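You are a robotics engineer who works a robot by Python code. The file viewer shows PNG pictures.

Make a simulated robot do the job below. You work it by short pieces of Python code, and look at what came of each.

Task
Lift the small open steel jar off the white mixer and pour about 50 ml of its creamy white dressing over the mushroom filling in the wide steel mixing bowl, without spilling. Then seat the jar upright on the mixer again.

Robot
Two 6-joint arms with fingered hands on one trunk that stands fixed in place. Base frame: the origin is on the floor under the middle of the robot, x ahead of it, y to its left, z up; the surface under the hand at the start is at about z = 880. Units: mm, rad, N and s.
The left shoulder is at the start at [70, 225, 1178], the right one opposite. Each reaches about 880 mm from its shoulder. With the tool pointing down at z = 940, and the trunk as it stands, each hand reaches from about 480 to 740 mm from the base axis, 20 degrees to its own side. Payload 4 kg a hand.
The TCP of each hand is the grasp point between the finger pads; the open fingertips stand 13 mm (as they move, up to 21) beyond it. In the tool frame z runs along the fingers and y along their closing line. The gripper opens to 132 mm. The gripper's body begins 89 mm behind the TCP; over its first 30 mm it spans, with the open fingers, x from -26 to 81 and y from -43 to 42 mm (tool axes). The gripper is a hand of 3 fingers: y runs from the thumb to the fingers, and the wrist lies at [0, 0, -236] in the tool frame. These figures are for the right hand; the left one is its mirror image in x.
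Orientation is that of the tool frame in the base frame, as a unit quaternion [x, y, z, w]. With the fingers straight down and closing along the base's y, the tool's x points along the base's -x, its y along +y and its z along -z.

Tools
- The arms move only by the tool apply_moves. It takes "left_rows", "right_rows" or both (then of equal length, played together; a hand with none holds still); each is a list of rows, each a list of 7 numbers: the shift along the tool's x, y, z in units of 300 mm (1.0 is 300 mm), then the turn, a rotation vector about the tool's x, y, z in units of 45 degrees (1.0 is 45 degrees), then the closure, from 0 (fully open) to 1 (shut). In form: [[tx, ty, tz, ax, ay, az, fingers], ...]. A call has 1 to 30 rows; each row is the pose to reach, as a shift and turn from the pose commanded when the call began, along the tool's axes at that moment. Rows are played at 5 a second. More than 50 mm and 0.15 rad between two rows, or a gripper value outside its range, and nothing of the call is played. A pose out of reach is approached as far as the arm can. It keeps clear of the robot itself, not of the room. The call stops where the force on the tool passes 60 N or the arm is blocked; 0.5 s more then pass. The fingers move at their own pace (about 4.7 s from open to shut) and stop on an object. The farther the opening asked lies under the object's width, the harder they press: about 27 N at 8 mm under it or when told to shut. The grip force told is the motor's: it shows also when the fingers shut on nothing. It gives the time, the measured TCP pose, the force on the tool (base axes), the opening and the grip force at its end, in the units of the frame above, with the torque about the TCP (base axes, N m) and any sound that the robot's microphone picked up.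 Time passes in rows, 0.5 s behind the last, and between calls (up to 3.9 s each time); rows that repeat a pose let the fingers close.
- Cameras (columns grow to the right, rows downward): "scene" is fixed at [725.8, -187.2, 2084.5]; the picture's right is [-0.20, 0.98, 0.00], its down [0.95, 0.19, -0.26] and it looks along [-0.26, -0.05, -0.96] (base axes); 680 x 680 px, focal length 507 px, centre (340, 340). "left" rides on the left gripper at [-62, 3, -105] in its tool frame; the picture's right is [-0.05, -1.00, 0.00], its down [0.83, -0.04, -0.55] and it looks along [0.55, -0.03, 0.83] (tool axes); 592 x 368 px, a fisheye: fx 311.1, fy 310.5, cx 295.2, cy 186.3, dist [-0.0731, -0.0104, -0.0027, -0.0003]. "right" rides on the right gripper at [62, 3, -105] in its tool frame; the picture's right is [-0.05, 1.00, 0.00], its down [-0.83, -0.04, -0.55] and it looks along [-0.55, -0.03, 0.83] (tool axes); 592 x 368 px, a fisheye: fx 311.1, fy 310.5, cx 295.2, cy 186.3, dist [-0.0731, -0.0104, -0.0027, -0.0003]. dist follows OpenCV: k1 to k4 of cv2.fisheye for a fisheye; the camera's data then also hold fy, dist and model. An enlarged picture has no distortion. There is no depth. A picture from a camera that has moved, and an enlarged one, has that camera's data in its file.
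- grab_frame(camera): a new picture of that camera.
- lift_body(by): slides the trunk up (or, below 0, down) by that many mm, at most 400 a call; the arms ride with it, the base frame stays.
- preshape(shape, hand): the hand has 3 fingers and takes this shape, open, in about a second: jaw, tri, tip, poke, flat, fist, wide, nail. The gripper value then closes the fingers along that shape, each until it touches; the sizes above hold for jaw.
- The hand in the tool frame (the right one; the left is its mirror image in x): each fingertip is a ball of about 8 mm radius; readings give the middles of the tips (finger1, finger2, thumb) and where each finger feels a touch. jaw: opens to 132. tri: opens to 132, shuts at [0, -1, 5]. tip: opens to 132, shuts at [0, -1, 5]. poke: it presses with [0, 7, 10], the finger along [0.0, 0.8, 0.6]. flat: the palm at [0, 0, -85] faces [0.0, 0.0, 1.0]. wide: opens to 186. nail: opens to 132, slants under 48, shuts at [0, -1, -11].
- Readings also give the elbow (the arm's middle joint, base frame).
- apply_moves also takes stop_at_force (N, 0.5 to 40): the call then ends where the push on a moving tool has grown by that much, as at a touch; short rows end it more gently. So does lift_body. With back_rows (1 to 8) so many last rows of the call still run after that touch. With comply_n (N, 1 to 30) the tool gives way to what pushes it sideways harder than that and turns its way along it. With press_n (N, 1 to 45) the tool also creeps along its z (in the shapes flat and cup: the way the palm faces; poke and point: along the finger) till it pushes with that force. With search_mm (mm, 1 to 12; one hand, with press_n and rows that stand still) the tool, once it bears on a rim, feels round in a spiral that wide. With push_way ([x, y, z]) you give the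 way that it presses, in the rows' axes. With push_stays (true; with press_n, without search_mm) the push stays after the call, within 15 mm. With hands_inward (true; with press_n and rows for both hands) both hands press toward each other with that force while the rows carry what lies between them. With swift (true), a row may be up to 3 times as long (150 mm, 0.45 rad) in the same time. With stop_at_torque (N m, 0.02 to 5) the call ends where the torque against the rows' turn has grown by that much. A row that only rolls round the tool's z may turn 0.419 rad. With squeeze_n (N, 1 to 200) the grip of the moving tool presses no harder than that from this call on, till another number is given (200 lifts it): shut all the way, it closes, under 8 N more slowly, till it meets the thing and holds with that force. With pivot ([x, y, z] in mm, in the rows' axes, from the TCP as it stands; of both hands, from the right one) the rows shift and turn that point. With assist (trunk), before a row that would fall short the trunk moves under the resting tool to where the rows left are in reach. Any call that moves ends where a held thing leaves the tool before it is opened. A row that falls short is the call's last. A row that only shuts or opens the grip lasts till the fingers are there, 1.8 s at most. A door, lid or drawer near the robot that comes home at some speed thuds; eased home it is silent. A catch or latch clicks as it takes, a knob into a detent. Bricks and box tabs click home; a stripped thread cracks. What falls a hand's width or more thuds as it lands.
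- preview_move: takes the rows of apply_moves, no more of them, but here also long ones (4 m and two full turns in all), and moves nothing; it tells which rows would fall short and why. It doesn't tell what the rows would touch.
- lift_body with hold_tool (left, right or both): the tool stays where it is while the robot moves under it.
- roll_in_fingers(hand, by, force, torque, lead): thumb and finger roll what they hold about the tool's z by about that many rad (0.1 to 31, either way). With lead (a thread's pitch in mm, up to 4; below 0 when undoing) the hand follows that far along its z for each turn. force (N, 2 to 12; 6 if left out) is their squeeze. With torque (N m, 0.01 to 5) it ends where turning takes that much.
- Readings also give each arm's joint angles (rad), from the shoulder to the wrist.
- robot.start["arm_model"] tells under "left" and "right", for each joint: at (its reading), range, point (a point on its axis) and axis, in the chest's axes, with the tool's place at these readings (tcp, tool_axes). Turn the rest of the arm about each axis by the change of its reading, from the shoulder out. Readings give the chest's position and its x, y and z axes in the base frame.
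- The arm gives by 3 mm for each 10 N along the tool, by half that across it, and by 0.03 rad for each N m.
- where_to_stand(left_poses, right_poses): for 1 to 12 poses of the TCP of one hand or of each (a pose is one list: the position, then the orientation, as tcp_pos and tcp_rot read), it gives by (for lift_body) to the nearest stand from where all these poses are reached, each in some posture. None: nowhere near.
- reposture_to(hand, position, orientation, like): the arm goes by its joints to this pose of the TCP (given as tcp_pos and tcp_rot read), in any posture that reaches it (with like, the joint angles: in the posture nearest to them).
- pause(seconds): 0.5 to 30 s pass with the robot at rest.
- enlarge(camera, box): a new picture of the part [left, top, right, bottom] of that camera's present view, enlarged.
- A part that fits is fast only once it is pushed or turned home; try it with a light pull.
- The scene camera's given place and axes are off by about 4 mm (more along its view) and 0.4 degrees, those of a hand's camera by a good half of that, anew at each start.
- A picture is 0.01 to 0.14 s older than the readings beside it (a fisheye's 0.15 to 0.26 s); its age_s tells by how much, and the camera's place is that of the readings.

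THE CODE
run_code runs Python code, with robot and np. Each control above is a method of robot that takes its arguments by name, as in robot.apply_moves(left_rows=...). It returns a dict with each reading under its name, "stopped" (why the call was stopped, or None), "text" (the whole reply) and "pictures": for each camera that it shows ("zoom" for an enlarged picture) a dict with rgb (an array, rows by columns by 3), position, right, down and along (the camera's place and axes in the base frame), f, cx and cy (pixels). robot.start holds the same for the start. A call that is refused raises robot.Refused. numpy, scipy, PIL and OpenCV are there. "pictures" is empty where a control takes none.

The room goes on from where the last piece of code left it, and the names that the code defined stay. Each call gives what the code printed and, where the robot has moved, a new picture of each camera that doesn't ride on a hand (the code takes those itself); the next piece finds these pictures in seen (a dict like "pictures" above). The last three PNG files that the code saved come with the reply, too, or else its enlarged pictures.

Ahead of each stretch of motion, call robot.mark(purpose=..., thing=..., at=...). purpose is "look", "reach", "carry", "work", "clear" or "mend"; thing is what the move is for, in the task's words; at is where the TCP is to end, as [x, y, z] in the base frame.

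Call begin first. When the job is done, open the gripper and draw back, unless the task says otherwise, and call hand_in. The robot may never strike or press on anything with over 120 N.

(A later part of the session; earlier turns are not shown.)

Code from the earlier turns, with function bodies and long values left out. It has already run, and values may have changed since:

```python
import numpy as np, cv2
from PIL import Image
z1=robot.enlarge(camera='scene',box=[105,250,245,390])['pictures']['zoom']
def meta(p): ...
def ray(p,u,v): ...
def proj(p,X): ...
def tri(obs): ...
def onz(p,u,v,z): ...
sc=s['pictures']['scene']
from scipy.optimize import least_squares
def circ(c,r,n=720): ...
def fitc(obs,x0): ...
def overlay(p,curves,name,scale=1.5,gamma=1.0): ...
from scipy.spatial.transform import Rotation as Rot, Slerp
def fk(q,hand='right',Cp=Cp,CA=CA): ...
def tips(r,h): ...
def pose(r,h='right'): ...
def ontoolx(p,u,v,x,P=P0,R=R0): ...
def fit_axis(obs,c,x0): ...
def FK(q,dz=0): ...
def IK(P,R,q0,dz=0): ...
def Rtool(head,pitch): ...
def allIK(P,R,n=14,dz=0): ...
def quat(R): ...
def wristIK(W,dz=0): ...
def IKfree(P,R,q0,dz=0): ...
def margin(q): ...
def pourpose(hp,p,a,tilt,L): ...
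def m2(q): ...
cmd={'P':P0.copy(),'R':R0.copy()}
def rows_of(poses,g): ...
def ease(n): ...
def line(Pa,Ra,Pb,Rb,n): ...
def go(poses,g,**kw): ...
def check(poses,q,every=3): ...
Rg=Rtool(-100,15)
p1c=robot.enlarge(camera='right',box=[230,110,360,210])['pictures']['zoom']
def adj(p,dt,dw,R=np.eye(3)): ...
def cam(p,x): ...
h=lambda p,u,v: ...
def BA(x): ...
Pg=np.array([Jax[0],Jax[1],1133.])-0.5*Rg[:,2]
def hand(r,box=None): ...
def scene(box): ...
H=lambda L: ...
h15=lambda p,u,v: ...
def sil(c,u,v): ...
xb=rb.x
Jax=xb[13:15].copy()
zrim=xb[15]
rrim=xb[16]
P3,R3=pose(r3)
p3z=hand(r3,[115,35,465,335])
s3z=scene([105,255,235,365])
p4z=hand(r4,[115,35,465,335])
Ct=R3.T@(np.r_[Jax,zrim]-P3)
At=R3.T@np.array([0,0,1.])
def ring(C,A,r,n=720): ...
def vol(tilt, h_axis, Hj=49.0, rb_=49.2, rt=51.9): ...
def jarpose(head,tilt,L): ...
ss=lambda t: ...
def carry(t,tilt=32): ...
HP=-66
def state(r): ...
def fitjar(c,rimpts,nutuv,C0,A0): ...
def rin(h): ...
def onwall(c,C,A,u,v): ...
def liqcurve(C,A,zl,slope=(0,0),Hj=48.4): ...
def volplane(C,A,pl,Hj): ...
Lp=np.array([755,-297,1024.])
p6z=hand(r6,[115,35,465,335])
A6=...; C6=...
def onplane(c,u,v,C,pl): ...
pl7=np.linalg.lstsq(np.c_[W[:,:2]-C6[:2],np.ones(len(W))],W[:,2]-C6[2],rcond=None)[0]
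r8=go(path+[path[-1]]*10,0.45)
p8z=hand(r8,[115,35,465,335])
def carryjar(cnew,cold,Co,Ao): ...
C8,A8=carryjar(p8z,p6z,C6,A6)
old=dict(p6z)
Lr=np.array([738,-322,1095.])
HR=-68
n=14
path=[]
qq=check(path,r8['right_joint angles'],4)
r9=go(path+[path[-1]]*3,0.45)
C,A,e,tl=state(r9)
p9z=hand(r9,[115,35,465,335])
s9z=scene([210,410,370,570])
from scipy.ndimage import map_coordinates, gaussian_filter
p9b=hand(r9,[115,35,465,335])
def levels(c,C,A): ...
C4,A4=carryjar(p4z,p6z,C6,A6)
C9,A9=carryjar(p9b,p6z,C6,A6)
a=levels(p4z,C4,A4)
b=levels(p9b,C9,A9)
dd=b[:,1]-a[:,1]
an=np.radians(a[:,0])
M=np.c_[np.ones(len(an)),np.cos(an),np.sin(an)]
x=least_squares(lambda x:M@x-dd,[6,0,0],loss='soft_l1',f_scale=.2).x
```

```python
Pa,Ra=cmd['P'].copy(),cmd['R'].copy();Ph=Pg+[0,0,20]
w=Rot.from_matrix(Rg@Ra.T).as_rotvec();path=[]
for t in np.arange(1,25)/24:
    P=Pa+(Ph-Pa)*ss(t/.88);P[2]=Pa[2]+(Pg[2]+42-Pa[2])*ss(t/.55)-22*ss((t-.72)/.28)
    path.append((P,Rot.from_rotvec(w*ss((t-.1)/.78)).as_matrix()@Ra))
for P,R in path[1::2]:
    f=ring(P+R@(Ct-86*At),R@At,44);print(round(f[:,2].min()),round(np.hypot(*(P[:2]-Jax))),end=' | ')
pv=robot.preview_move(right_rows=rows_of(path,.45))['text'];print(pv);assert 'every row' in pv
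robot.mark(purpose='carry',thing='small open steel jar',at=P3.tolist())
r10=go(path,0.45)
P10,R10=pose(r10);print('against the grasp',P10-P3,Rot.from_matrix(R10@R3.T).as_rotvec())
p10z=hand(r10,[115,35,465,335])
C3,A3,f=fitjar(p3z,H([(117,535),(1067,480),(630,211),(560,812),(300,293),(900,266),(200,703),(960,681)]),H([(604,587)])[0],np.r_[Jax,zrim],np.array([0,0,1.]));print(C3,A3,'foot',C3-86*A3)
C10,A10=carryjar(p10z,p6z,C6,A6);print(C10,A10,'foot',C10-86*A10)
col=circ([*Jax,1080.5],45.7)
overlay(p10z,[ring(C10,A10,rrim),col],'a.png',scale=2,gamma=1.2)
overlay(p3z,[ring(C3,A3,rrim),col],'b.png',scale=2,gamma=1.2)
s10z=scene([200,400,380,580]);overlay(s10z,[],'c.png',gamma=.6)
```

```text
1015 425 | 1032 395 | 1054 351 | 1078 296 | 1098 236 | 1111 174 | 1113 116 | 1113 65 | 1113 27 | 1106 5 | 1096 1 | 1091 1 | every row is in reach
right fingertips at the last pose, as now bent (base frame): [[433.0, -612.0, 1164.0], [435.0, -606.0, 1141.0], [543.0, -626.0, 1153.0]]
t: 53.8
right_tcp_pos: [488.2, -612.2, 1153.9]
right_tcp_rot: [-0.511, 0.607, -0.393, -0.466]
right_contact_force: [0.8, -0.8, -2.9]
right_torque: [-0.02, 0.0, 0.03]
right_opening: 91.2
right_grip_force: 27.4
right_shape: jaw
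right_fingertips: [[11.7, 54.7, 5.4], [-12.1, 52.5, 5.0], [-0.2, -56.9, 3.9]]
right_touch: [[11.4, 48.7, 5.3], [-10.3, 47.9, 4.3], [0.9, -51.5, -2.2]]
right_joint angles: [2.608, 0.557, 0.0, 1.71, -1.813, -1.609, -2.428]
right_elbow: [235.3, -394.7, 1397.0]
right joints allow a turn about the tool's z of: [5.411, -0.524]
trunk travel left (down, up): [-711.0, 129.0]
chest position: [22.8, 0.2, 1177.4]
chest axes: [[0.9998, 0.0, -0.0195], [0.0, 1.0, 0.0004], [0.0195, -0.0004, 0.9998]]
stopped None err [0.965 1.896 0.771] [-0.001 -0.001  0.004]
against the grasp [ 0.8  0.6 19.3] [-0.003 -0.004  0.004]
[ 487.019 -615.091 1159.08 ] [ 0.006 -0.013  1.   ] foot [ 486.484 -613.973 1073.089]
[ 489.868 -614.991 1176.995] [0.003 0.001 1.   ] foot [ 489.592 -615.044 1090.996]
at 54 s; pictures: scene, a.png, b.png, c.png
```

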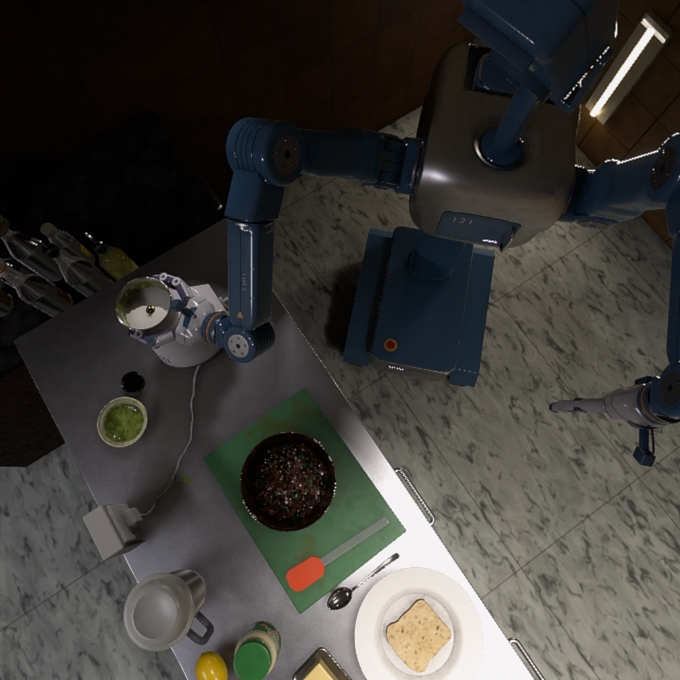

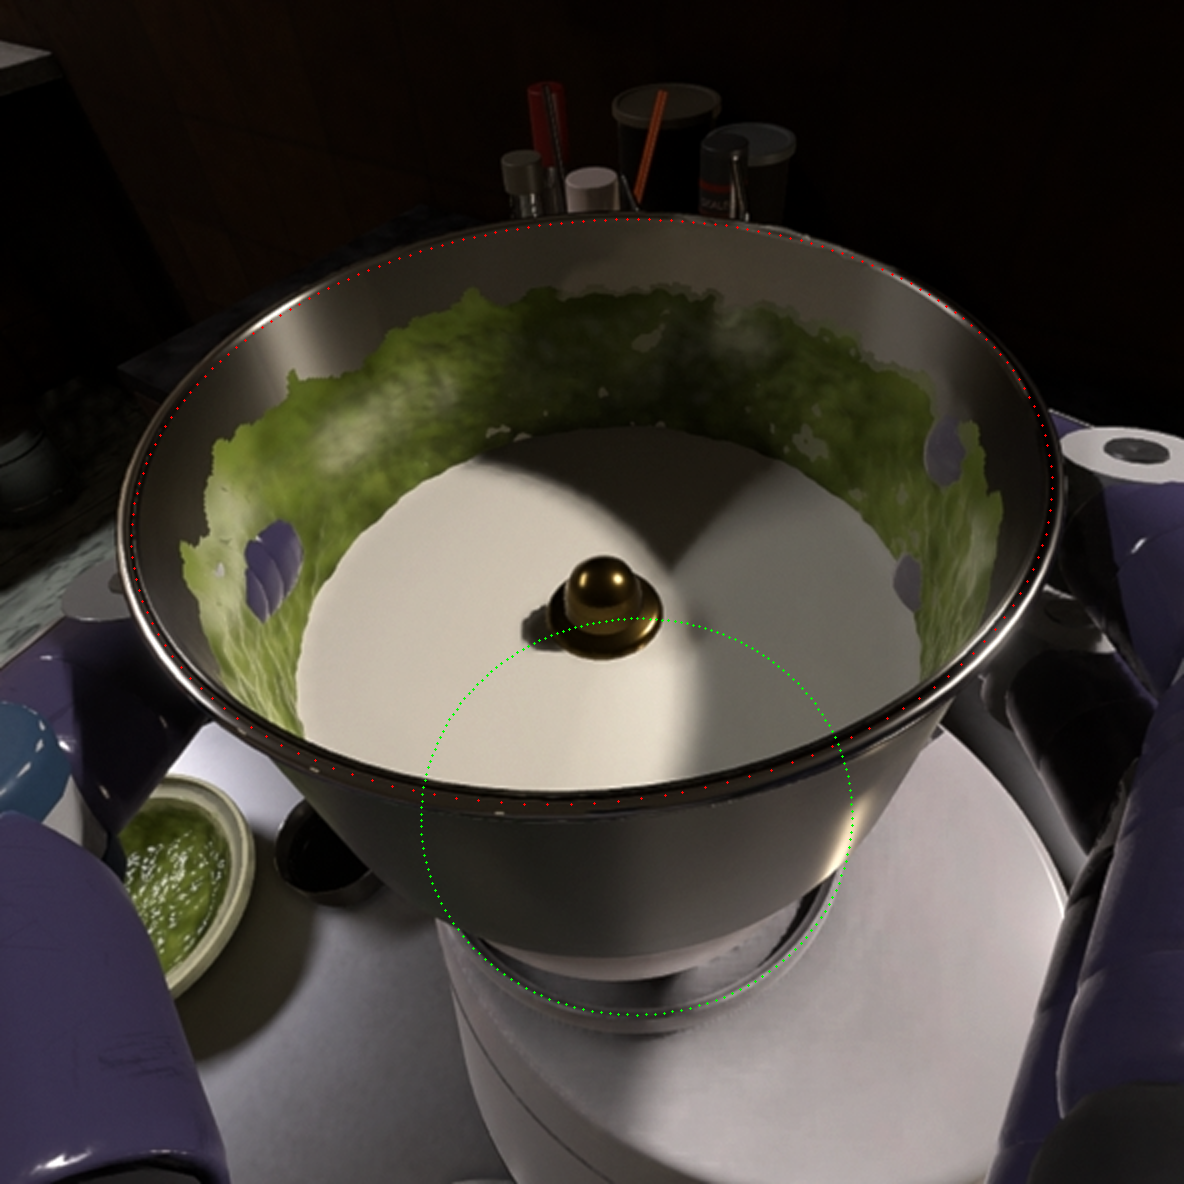

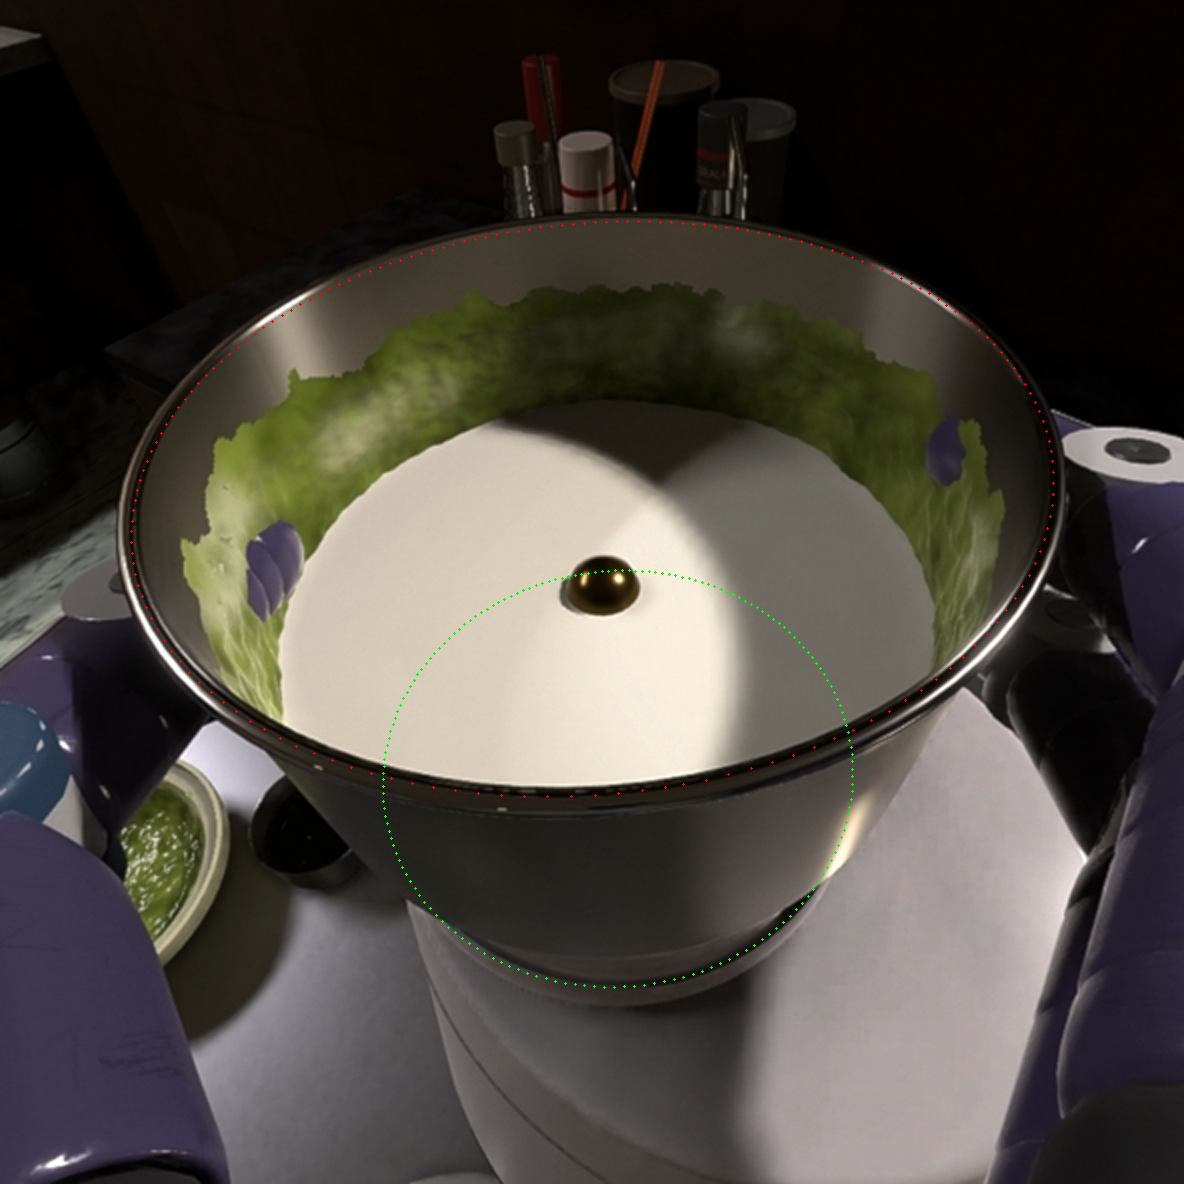

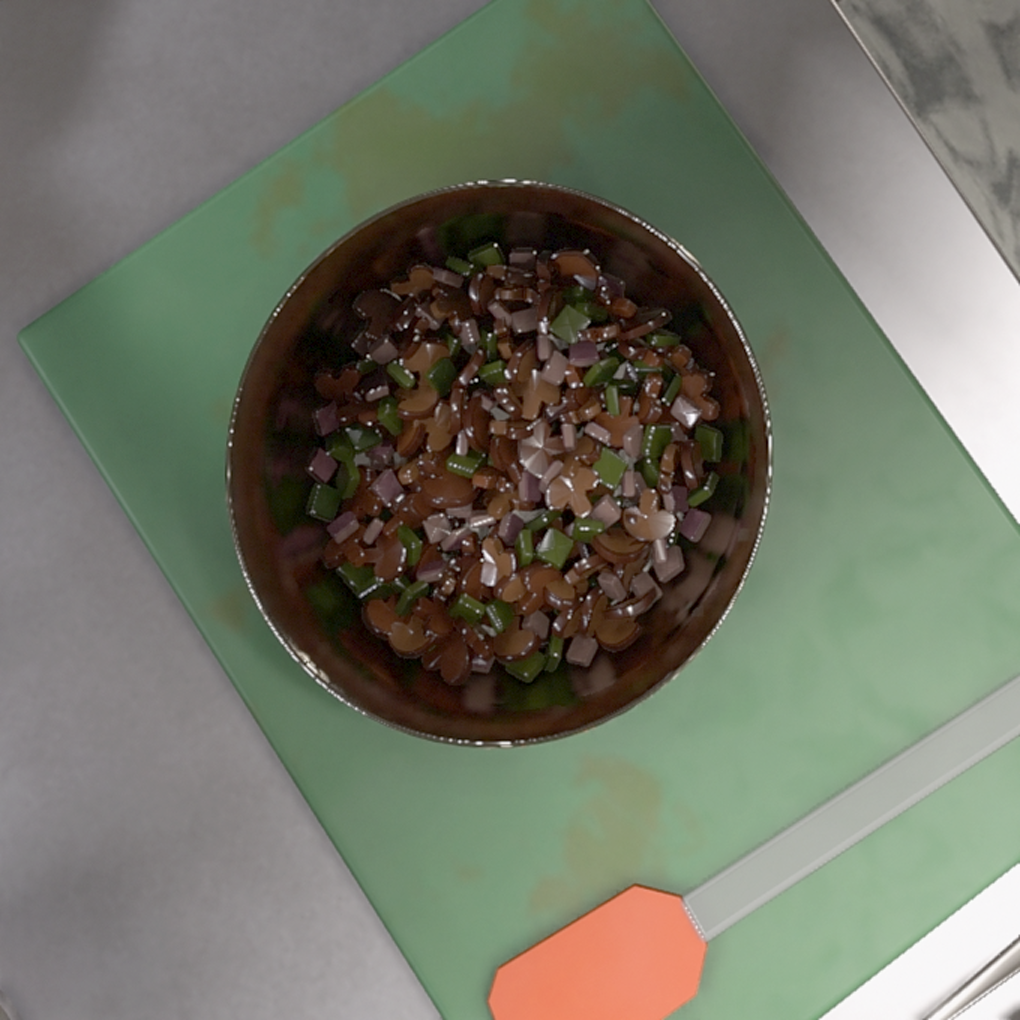

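```python
q10=hand(r10,[210,250,400,368]);print(meta(q10),q10['rgb'].shape)
overlay(q10,[],'a.png',scale=2,gamma=.9)
s10=scene([105,255,235,365])
overlay(s10,[ring(C10,A10,rrim),circ([*Jax,zrim+19],rrim)],'b.png',scale=2,gamma=.6)
print('cam shift',p10z['position']-p3z['position'],q10['position']-p3z['position'])
M3=np.stack([p3z[k] for k in ['right','down','along']]);M10=np.stack([q10[k] for k in ['right','down','along']]);print(Rot.from_matrix(M10.T@M3).as_rotvec())
```

```text
{'position': array([ 497.112, -533.469, 1233.599]), 'right': array([-0.984,  0.17 , -0.049]), 'down': array([ 0.16 ,  0.733, -0.661]), 'along': array([-0.076, -0.658, -0.749]), 'f': 781.0, 'cx': 261.9, 'cy': -72.4, 'age_s': 0.219} (592, 592, 3)
cam shift [ 2.543 -0.026 18.   ] [ 2.543 -0.026 18.   ]
[-0.002 -0.003  0.   ]
at 54 s; pictures: a.png, b.png
```

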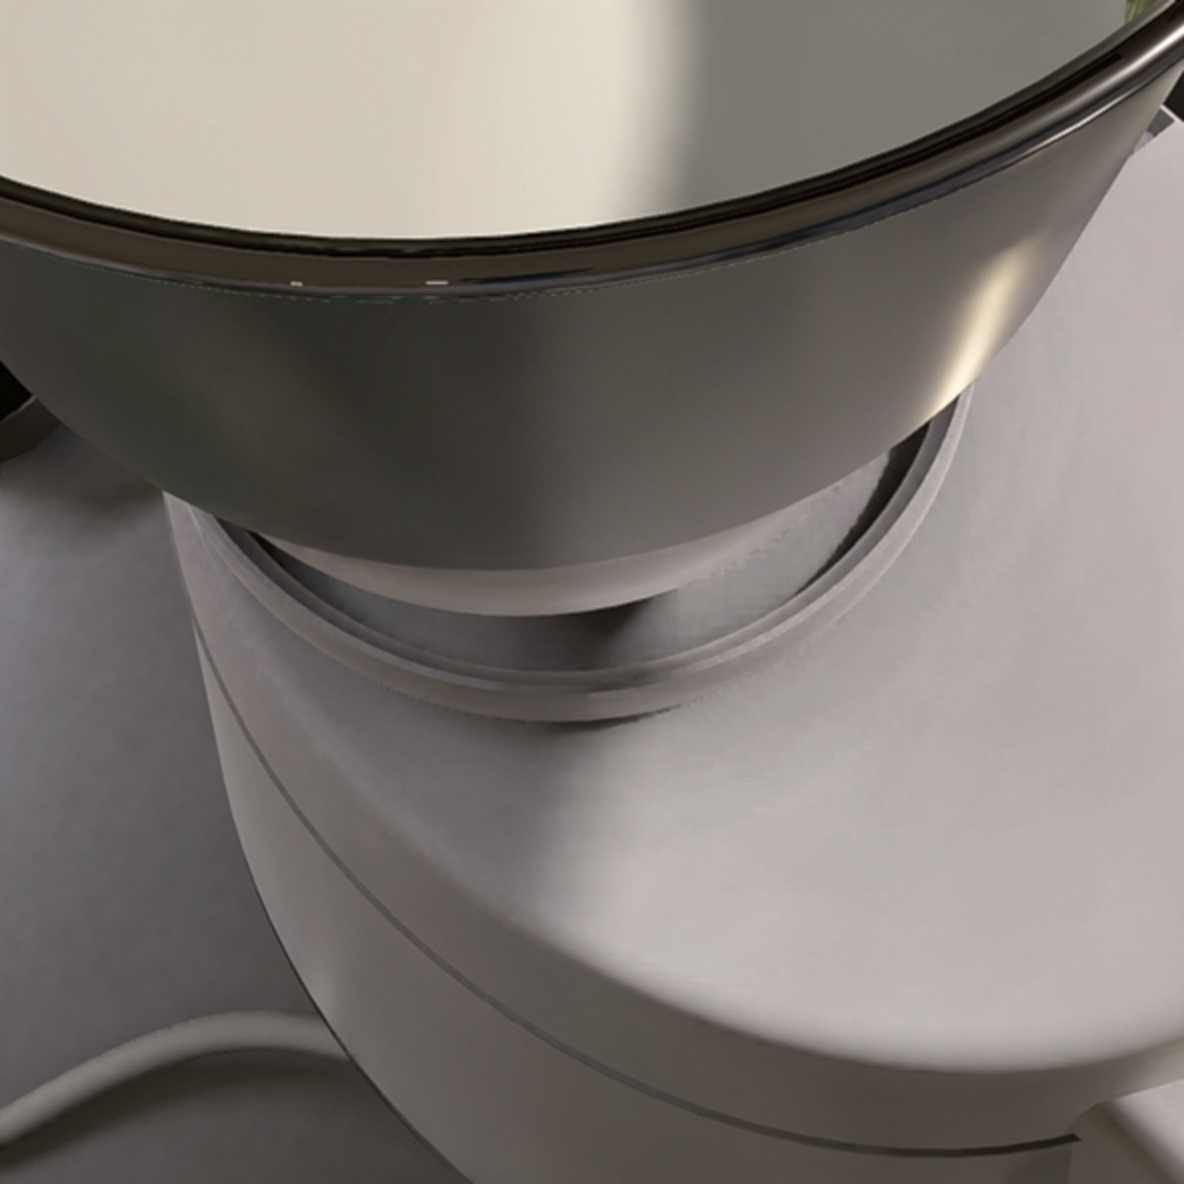

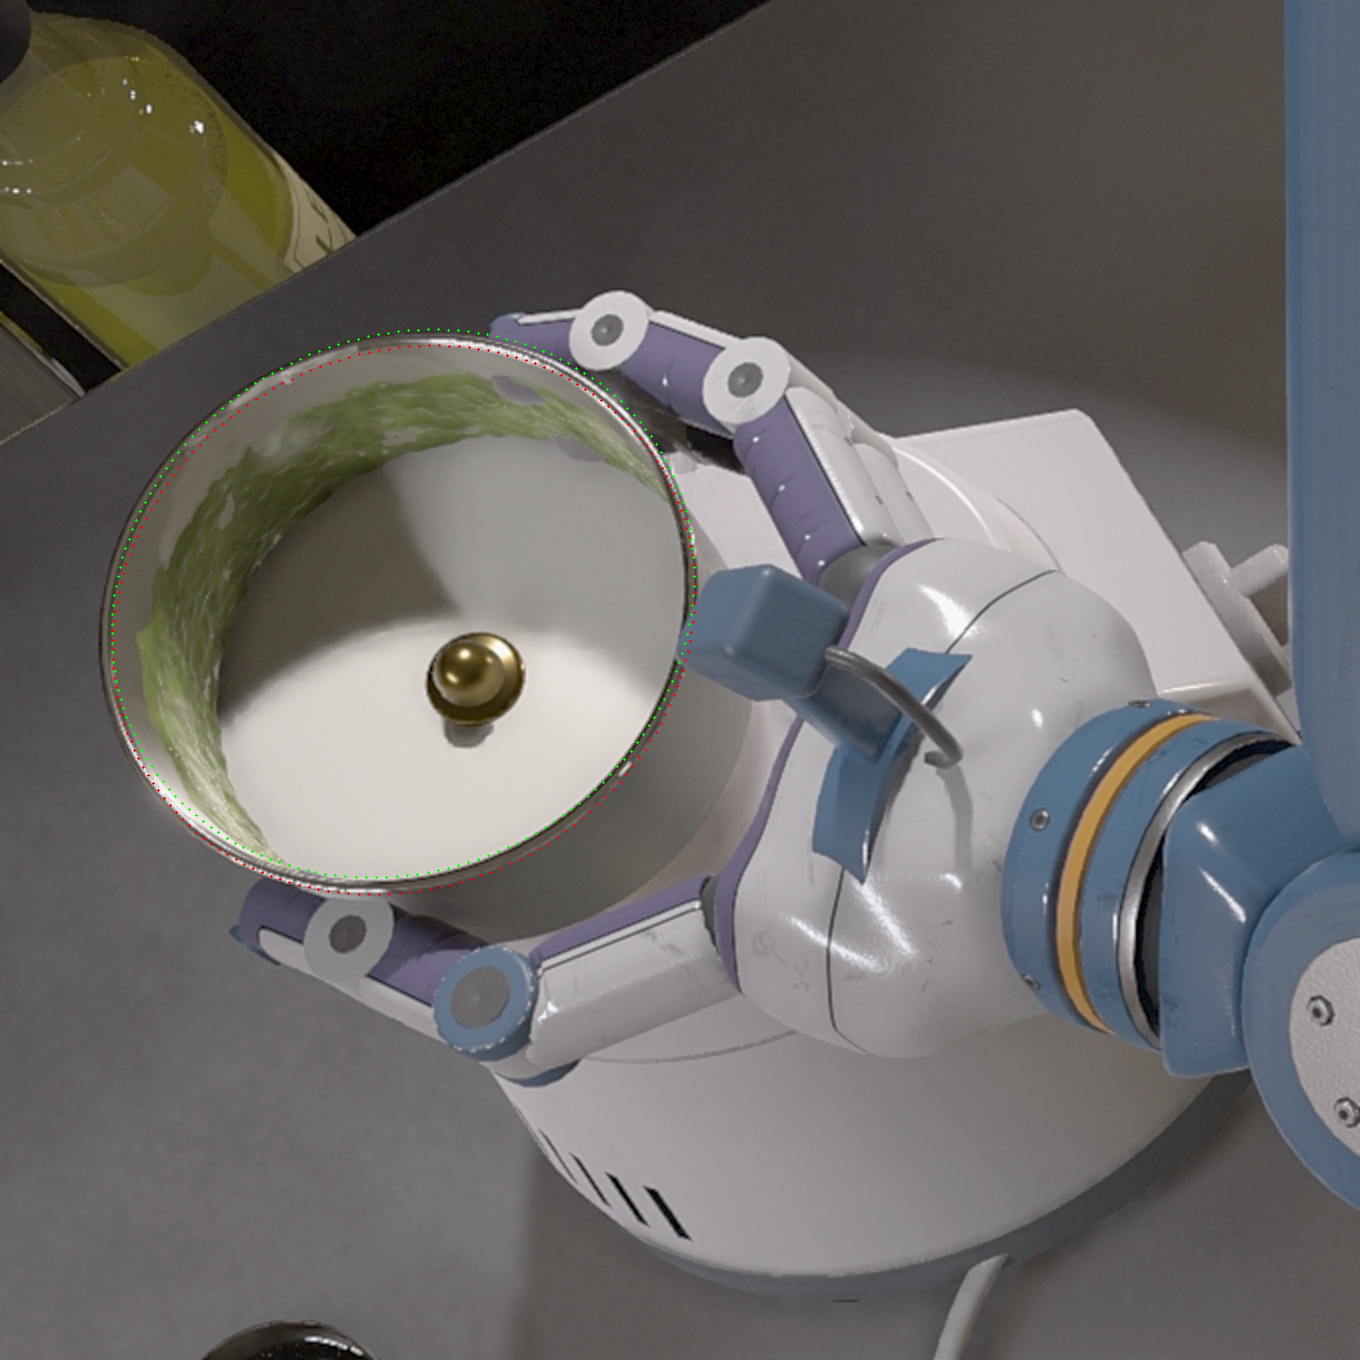

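```python
def fitxy(c,pts,z,r=None):
    X=np.array([onz(c,u,v,z)[:2] for u,v in H(pts)])
    if r is None: f=least_squares(lambda x:np.hypot(*(X-x[:2]).T)-x[2],[*Jax,43])
    else: f=least_squares(lambda x:np.hypot(*(X-x[:2]).T)-r,[*Jax])
    return f.x,f.fun.round(2)
cp=[(215,518),(280,592),(400,652),(560,674),(700,658),(800,612),(900,520),(957,400)]
fp=[(290,555),(400,600),(530,617),(640,600),(740,556),(800,508)]
print('collar inner',fitxy(q10,cp,1080.5))
print('foot',fitxy(q10,fp,1091.5),fitxy(q10,fp,1091.5,42))
print('steel',fitxy(q10,[(165,492),(260,537),(400,567),(500,571),(650,552),(800,500),(930,420)],1127.7))
c1c=cam(p1c,xb);print([sil(c1c,u,v) for u,v in H([(97,503),(118,570),(1064,425),(1050,510)])])
print(fit_axis([(c1c,H([(560,895),(400,879),(750,873),(900,812),(1040,680)]))],{id(c1c):Jax},[1074,46]))
print('scene rim',fitxy(s10,[(100,630),(425,333),(698,575),(360,895)],zrim+18.5),'before',fitxy(s3z,[(u*2/1.5,v*2/1.5) for u,v in [(111,495),(350,273),(551,455),(300,687)]],zrim))
```

```text
collar inner (array([ 487.608, -614.68 ,   44.621]), array([-0.08,  0.39, -0.14, -0.55,  0.11,  0.3 ,  0.28, -0.29]))
foot (array([ 490.923, -612.847,   39.974]), array([ 0.1 , -0.17, -0.01,  0.08,  0.11, -0.11])) (array([ 490.71 , -615.029]), array([-0.1 , -0.12,  0.15,  0.21,  0.1 , -0.3 ]))
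steel (array([ 489.976, -615.985,   50.44 ]), array([-0.1 ,  0.12,  0.04, -0.01, -0.05, -0.05,  0.05]))
[(np.float64(43.5), np.float64(1088.2)), (np.float64(43.16), np.float64(1080.1)), (np.float64(43.31), np.float64(1088.8)), (np.float64(42.82), np.float64(1078.7))]
(array([1073.324,   46.367]), array([-0.3, -0. ,  0.1,  0.2, -0.1]))
scene rim (array([ 489.011, -615.902,   54.249]), array([ 0.07, -0.07,  0.06, -0.06])) before (array([ 487.475, -615.504,   54.215]), array([ 0.06, -0.06,  0.05, -0.06]))
at 54 s; pictures: none, as the robot has not moved
```

```python
off=np.array([-2.2,0.7,0])
path=[(Pg+off*k+[0,0,z],Rg) for k,z in [(.6,18),(1,15),(1,12),(1,9),(1,6.5),(1,4),(1,2),(1,0.5),(1,-0.8)]]
robot.mark(purpose='carry',thing='small open steel jar',at=P3.tolist())
r11=go(path,0.45,stop_at_force=5)
P11,R11=pose(r11);print('against the grasp',P11-P3,Rot.from_matrix(R11@R3.T).as_rotvec())
q11=hand(r11,[210,250,400,368]);overlay(q11,[],'a.png',scale=2,gamma=.9)
print('cam shift',q11['position']-p3z['position'])
s11=scene([105,255,235,365]);overlay(s11,[circ([*Jax,zrim],rrim)],'b.png',scale=1.5,gamma=.6)
```

```text
t: 55.9
right_tcp_pos: [486.2, -612.3, 1138.0]
right_tcp_rot: [-0.511, 0.607, -0.392, -0.466]
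right_contact_force: [0.2, -0.3, -3.4]
right_torque: [-0.01, -0.02, 0.02]
right_opening: 91.0
right_grip_force: 27.1
right_shape: jaw
right_fingertips: [[11.7, 54.7, 5.4], [-12.1, 52.5, 5.0], [-0.2, -56.9, 3.9]]
right_touch: [[11.8, 48.2, 4.4], [-10.9, 47.5, 4.8], [-0.5, -52.4, -1.6]]
right_joint angles: [2.581, 0.56, 0.0, 1.726, -1.817, -1.606, -2.388]
right_elbow: [240.0, -396.0, 1395.4]
right joints allow a turn about the tool's z of: [5.411, -0.524]
trunk travel left (down, up): [-711.0, 129.0]
chest position: [23.0, -0.4, 1177.3]
chest axes: [[0.9998, 0.0, -0.0197], [0.0, 1.0, 0.001], [0.0197, -0.001, 0.9998]]
stopped in row 8 (right hand): the force on the tool changed by as much as was asked; the commanded pose now lies on the row's line, as far along as the tool got
stopped stopped in row 8 (right hand): the force on the tool changed by as much as was asked; the commanded pose now lies on the row's line, as far along as the tool got err [1.165 1.096 5.671] [-0.     0.     0.003]
against the grasp [-1.2  0.5  3.4] [-0.001 -0.003  0.003]
cam shift [-0.568  0.784  3.097]
at 56 s; pictures: scene, a.png, b.png
```

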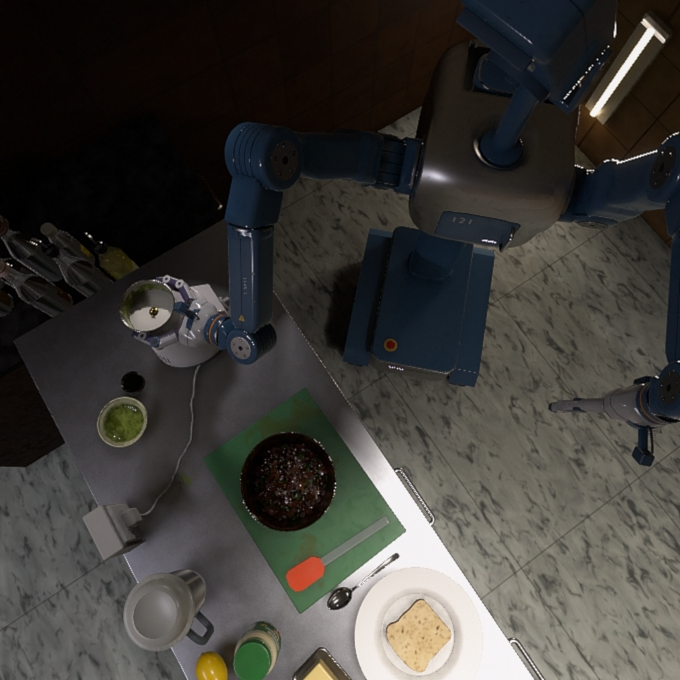

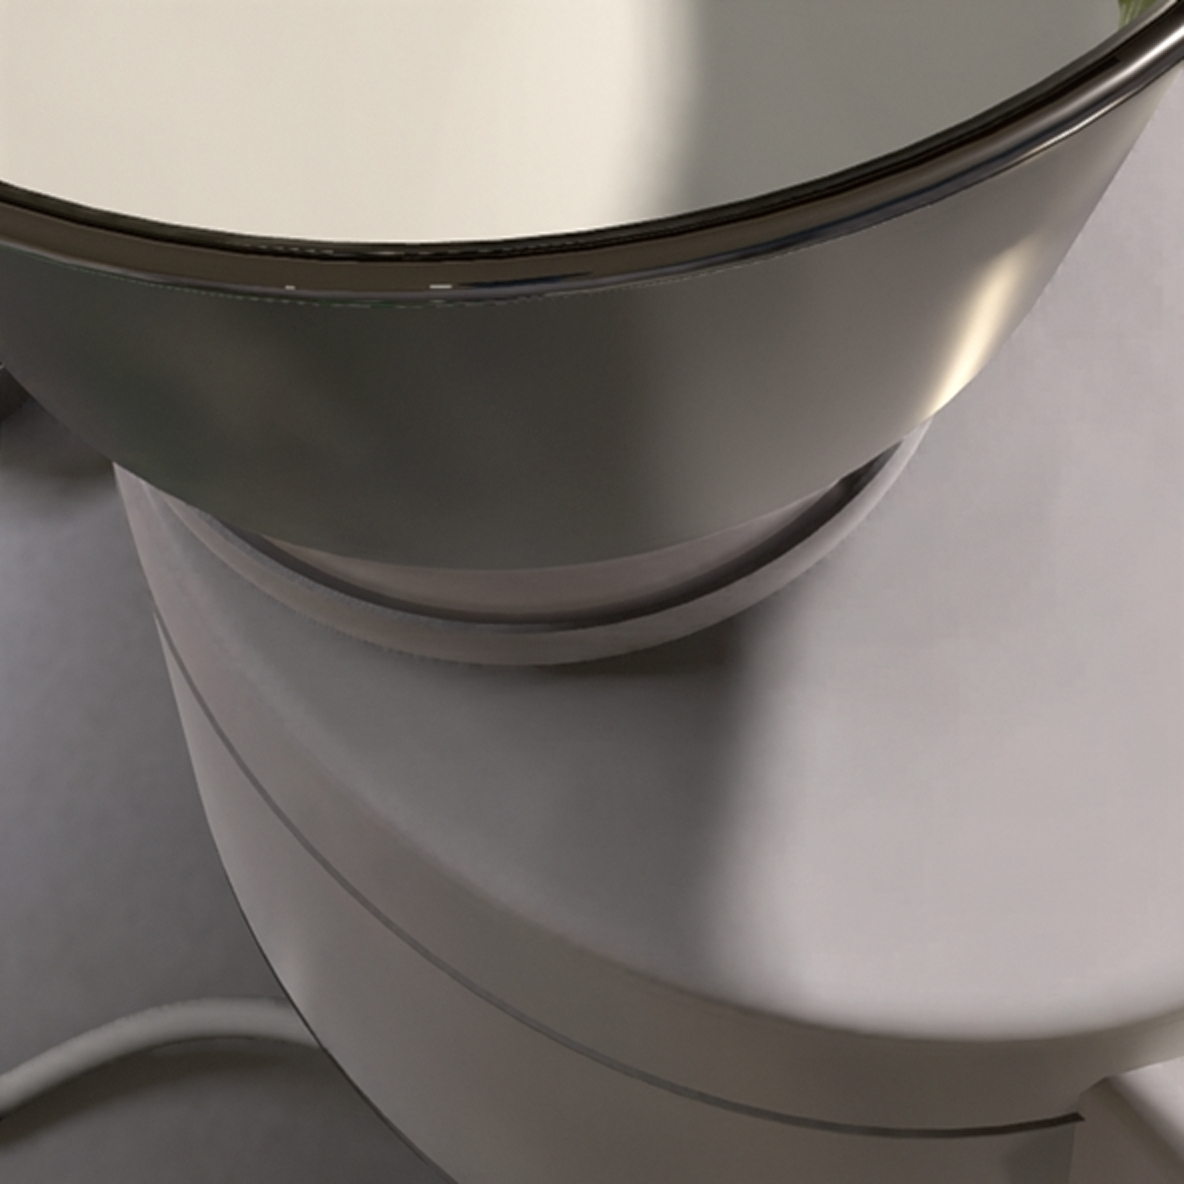

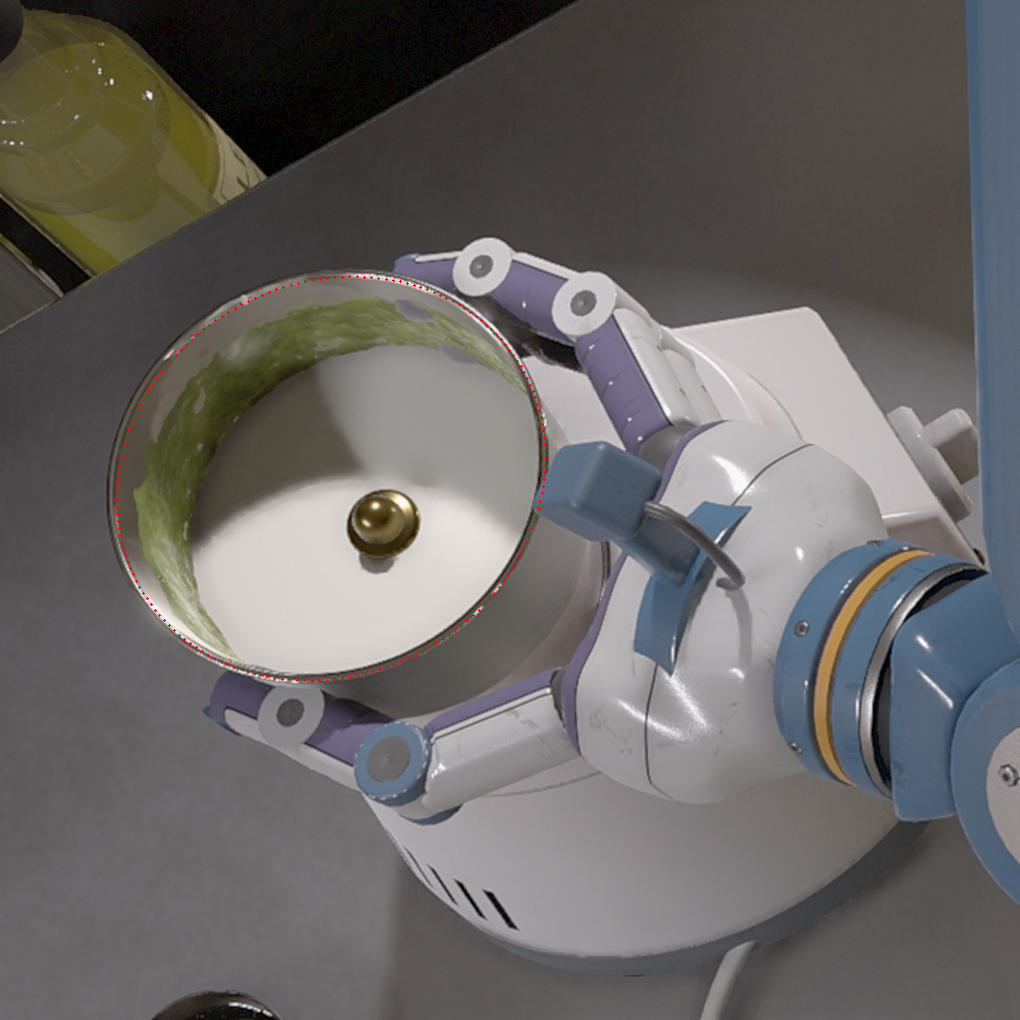

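```python
cmd['P'],cmd['R']=P11.copy(),R11.copy()
path=[(P11+[0,0,-z],R11) for z in [1.2,2.2,3.0,3.6,4.0,4.0,4.0]]
robot.mark(purpose='carry',thing='small open steel jar',at=path[-1][0].tolist())
r12=go(path,0.45,stop_at_force=14)
P12,R12=pose(r12);print('against the grasp',P12-P3,Rot.from_matrix(R12@R3.T).as_rotvec())
p12z=hand(r12,[115,35,465,335])
print('cam shift',p12z['position']-p3z['position'])
def both(a,b,name,sc_=2):
    g=[cv2.resize((255*(cv2.cvtColor(p['rgb'],cv2.COLOR_RGB2GRAY)/255.)**.7).astype(np.uint8),None,fx=sc_,fy=sc_,interpolation=cv2.INTER_CUBIC) for p in [a,b,b]]
    Image.fromarray(np.dstack(g)).save(name)
both(p3z,p12z,'a.png')
s12=scene([105,255,235,365]);both(s3z,s12,'b.png',1.5)
```

```text
t: 57.5
right_tcp_pos: [485.2, -613.2, 1134.3]
right_tcp_rot: [-0.51, 0.607, -0.393, -0.466]
right_contact_force: [0.4, -1.9, -2.3]
right_mean force: [0.98, 0.36, -2.48]
right_torque: [0.02, 0.0, 0.03]
right_opening: 91.0
right_grip_force: 27.2
right_shape: jaw
right_fingertips: [[11.7, 54.7, 5.4], [-11.9, 52.5, 4.6], [-0.2, -56.9, 3.9]]
right_touch: [[11.8, 49.1, 4.4], [-11.5, 47.7, 4.5], [-0.3, -51.8, -2.0]]
right_joint angles: [2.574, 0.564, 0.0, 1.728, -1.822, -1.604, -2.381]
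right_elbow: [241.8, -399.1, 1392.3]
right joints allow a turn about the tool's z of: [5.411, -0.524]
trunk travel left (down, up): [-711.0, 129.0]
chest position: [22.9, 0.2, 1177.4]
chest axes: [[0.9998, 0.0, -0.0195], [0.0, 1.0, 0.0004], [0.0195, -0.0004, 0.9998]]
stopped None err [-1.  -0.9  0.3] [-0.002 -0.002 -0.   ]
against the grasp [-2.2 -0.4 -0.3] [-0.004 -0.005  0.002]
cam shift [-0.459 -0.328 -0.397]
at 58 s; pictures: scene, a.png, b.png
```

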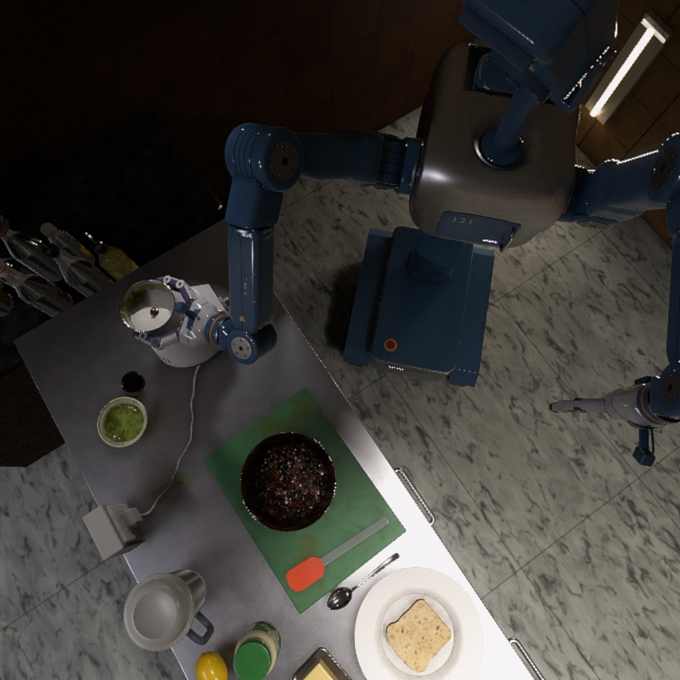

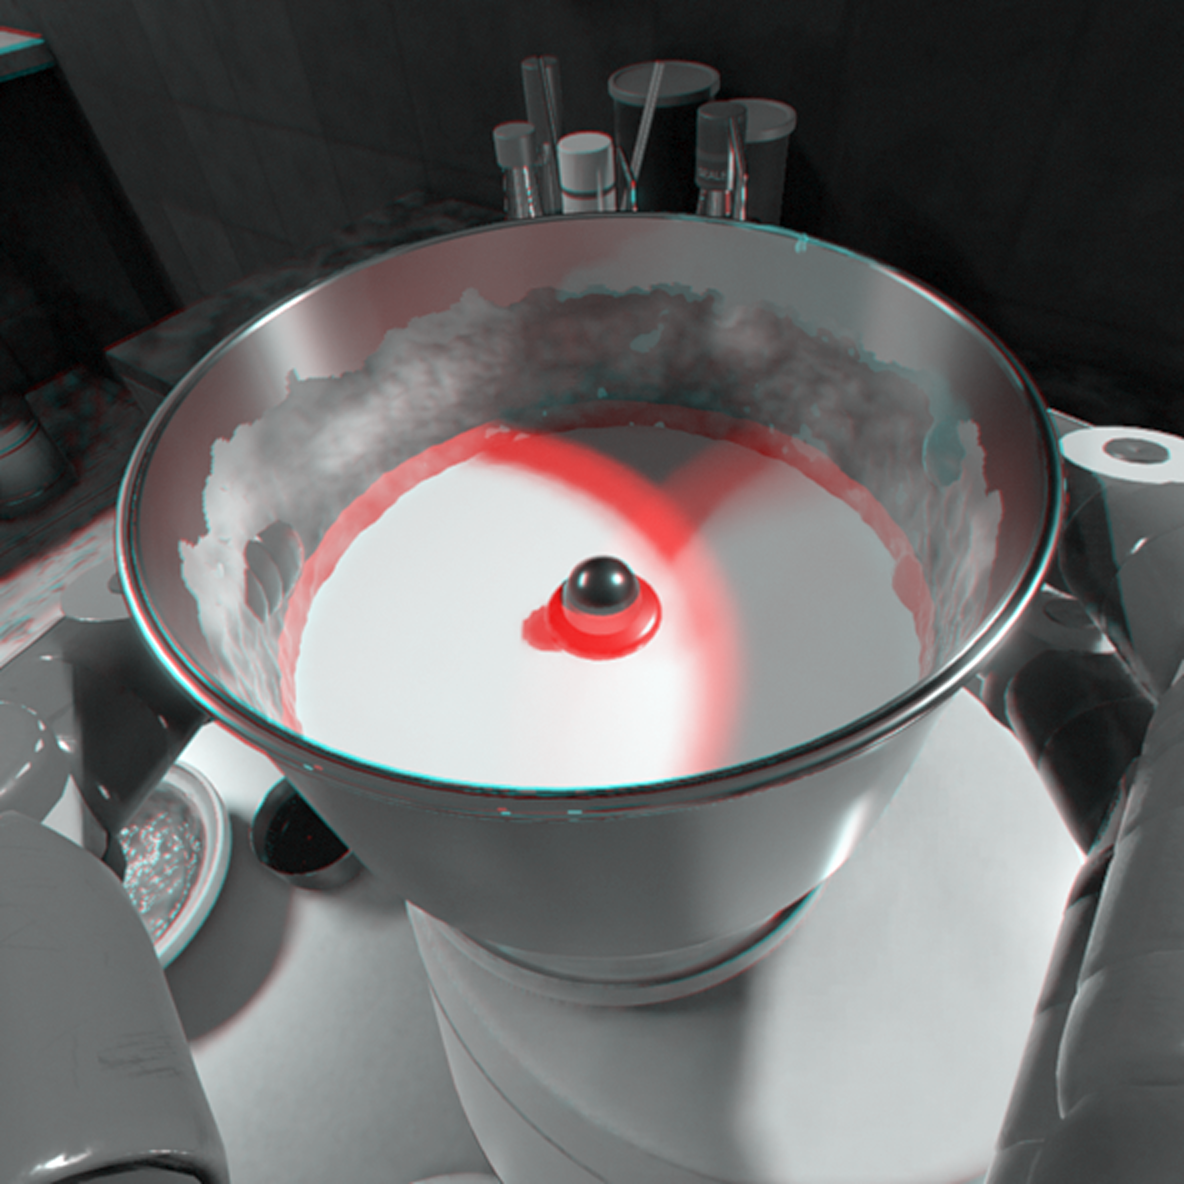

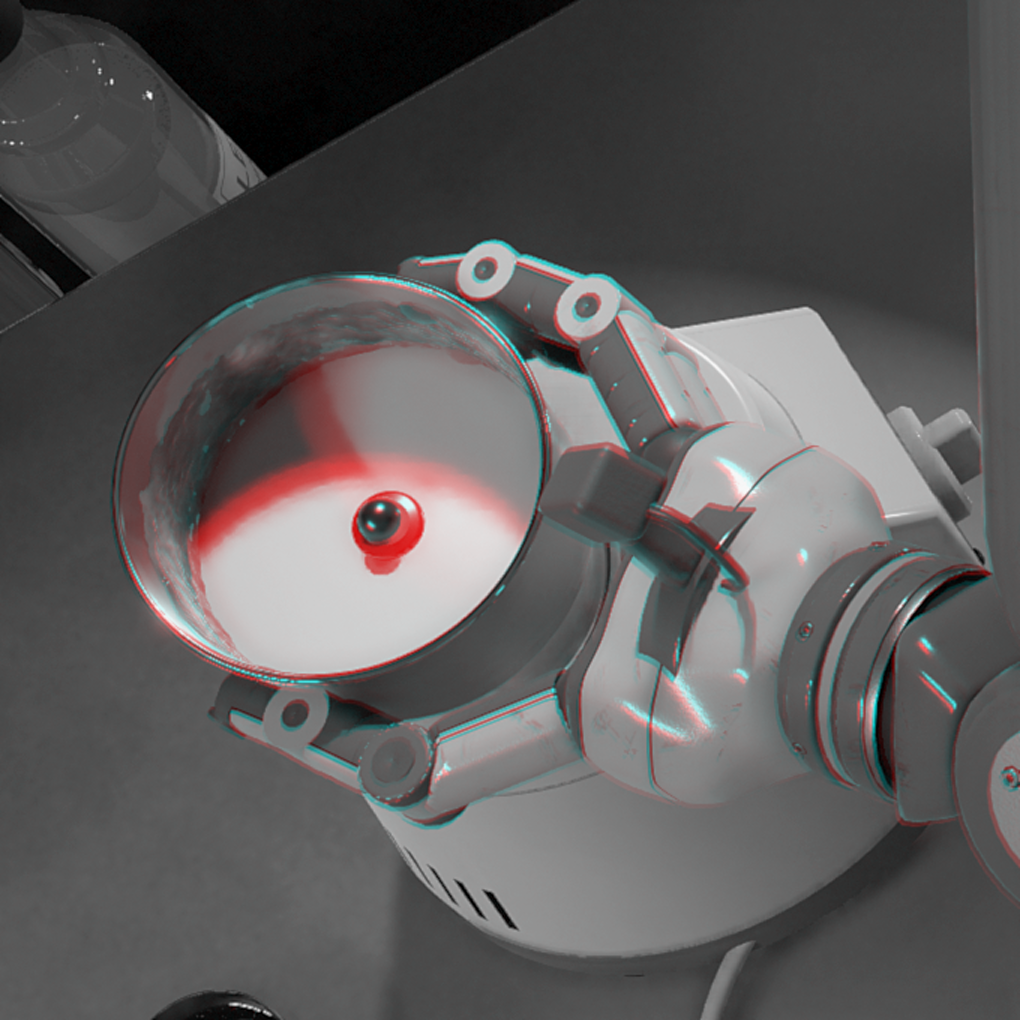

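```python
Pc,Rc=cmd['P'].copy(),cmd['R'].copy()
Pend=Pc-150*Rc[:,2]+[0,0,20]
robot.mark(purpose='clear',thing='small open steel jar',at=Pend.tolist())
r13=go([(Pc,Rc)],0.0)
assert r13['right_opening']>125
path=[(Pc-150*u*Rc[:,2]+np.array([0,0,20])*ss((u-.3)/.7),Rc) for u in ease(10)]
r14=go(path,0.0)
f1=hand(r14,[200,20,390,210]);overlay(f1,[circ([*Jax,zrim],rrim)],'a.png',scale=1.7,gamma=1.0)
f2=robot.enlarge(camera='scene',box=[105,250,245,390])['pictures']['zoom'];both(z1,f2,'b.png',1.5)
f3=robot.grab_frame(camera='scene')['pictures']['scene'];both(sc,f3,'c.png',1.5)
```

```text
t: 58.7
right_tcp_pos: [485.4, -610.7, 1134.6]
right_tcp_rot: [-0.51, 0.607, -0.393, -0.466]
right_contact_force: [-0.4, -0.1, 0.6]
right_mean force: [0.37, 0.01, -0.32]
right_torque: [0.01, 0.01, 0.02]
right_opening: 131.4
right_grip_force: 0.1
right_shape: jaw
right_fingertips: [[12.0, 74.0, 6.0], [-12.2, 74.2, 6.0], [0.2, -74.8, 3.8]]
right_joint angles: [2.573, 0.562, 0.0, 1.728, -1.82, -1.604, -2.379]
right_elbow: [242.7, -396.0, 1391.0]
right joints allow a turn about the tool's z of: [5.411, -0.524]
trunk travel left (down, up): [-711.0, 129.0]
chest position: [23.5, 0.6, 1176.6]
chest axes: [[0.9998, 0.0, -0.0192], [0.0, 1.0, 0.0], [0.0192, 0.0, 0.9998]]
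stopped None err [-0.8  1.6  0.6] [-0.002 -0.002 -0.   ]
t: 61.5
right_tcp_pos: [510.1, -469.9, 1193.9]
right_tcp_rot: [-0.51, 0.607, -0.392, -0.467]
right_contact_force: [0.1, 0.3, 0.3]
right_torque: [0.02, 0.03, -0.03]
right_opening: 131.5
right_grip_force: 0.0
right_shape: jaw
right_fingertips: [[12.0, 74.0, 6.0], [-12.3, 74.2, 4.2], [0.2, -74.8, 3.8]]
right_joint angles: [2.613, 0.065, 0.0, 1.717, -1.325, -1.545, -2.428]
right_elbow: [258.8, -242.9, 1441.9]
right joints allow a turn about the tool's z of: [5.411, -0.524]
trunk travel left (down, up): [-711.0, 129.0]
chest position: [23.4, 0.6, 1176.6]
chest axes: [[0.9998, 0.0, -0.0191], [0.0, 1.0, 0.0], [0.0191, 0.0, 0.9998]]
stopped None err [-0.855 -0.365  1.103] [-0.002  0.    -0.002]
at 62 s; pictures: scene, a.png, b.png, c.png
```

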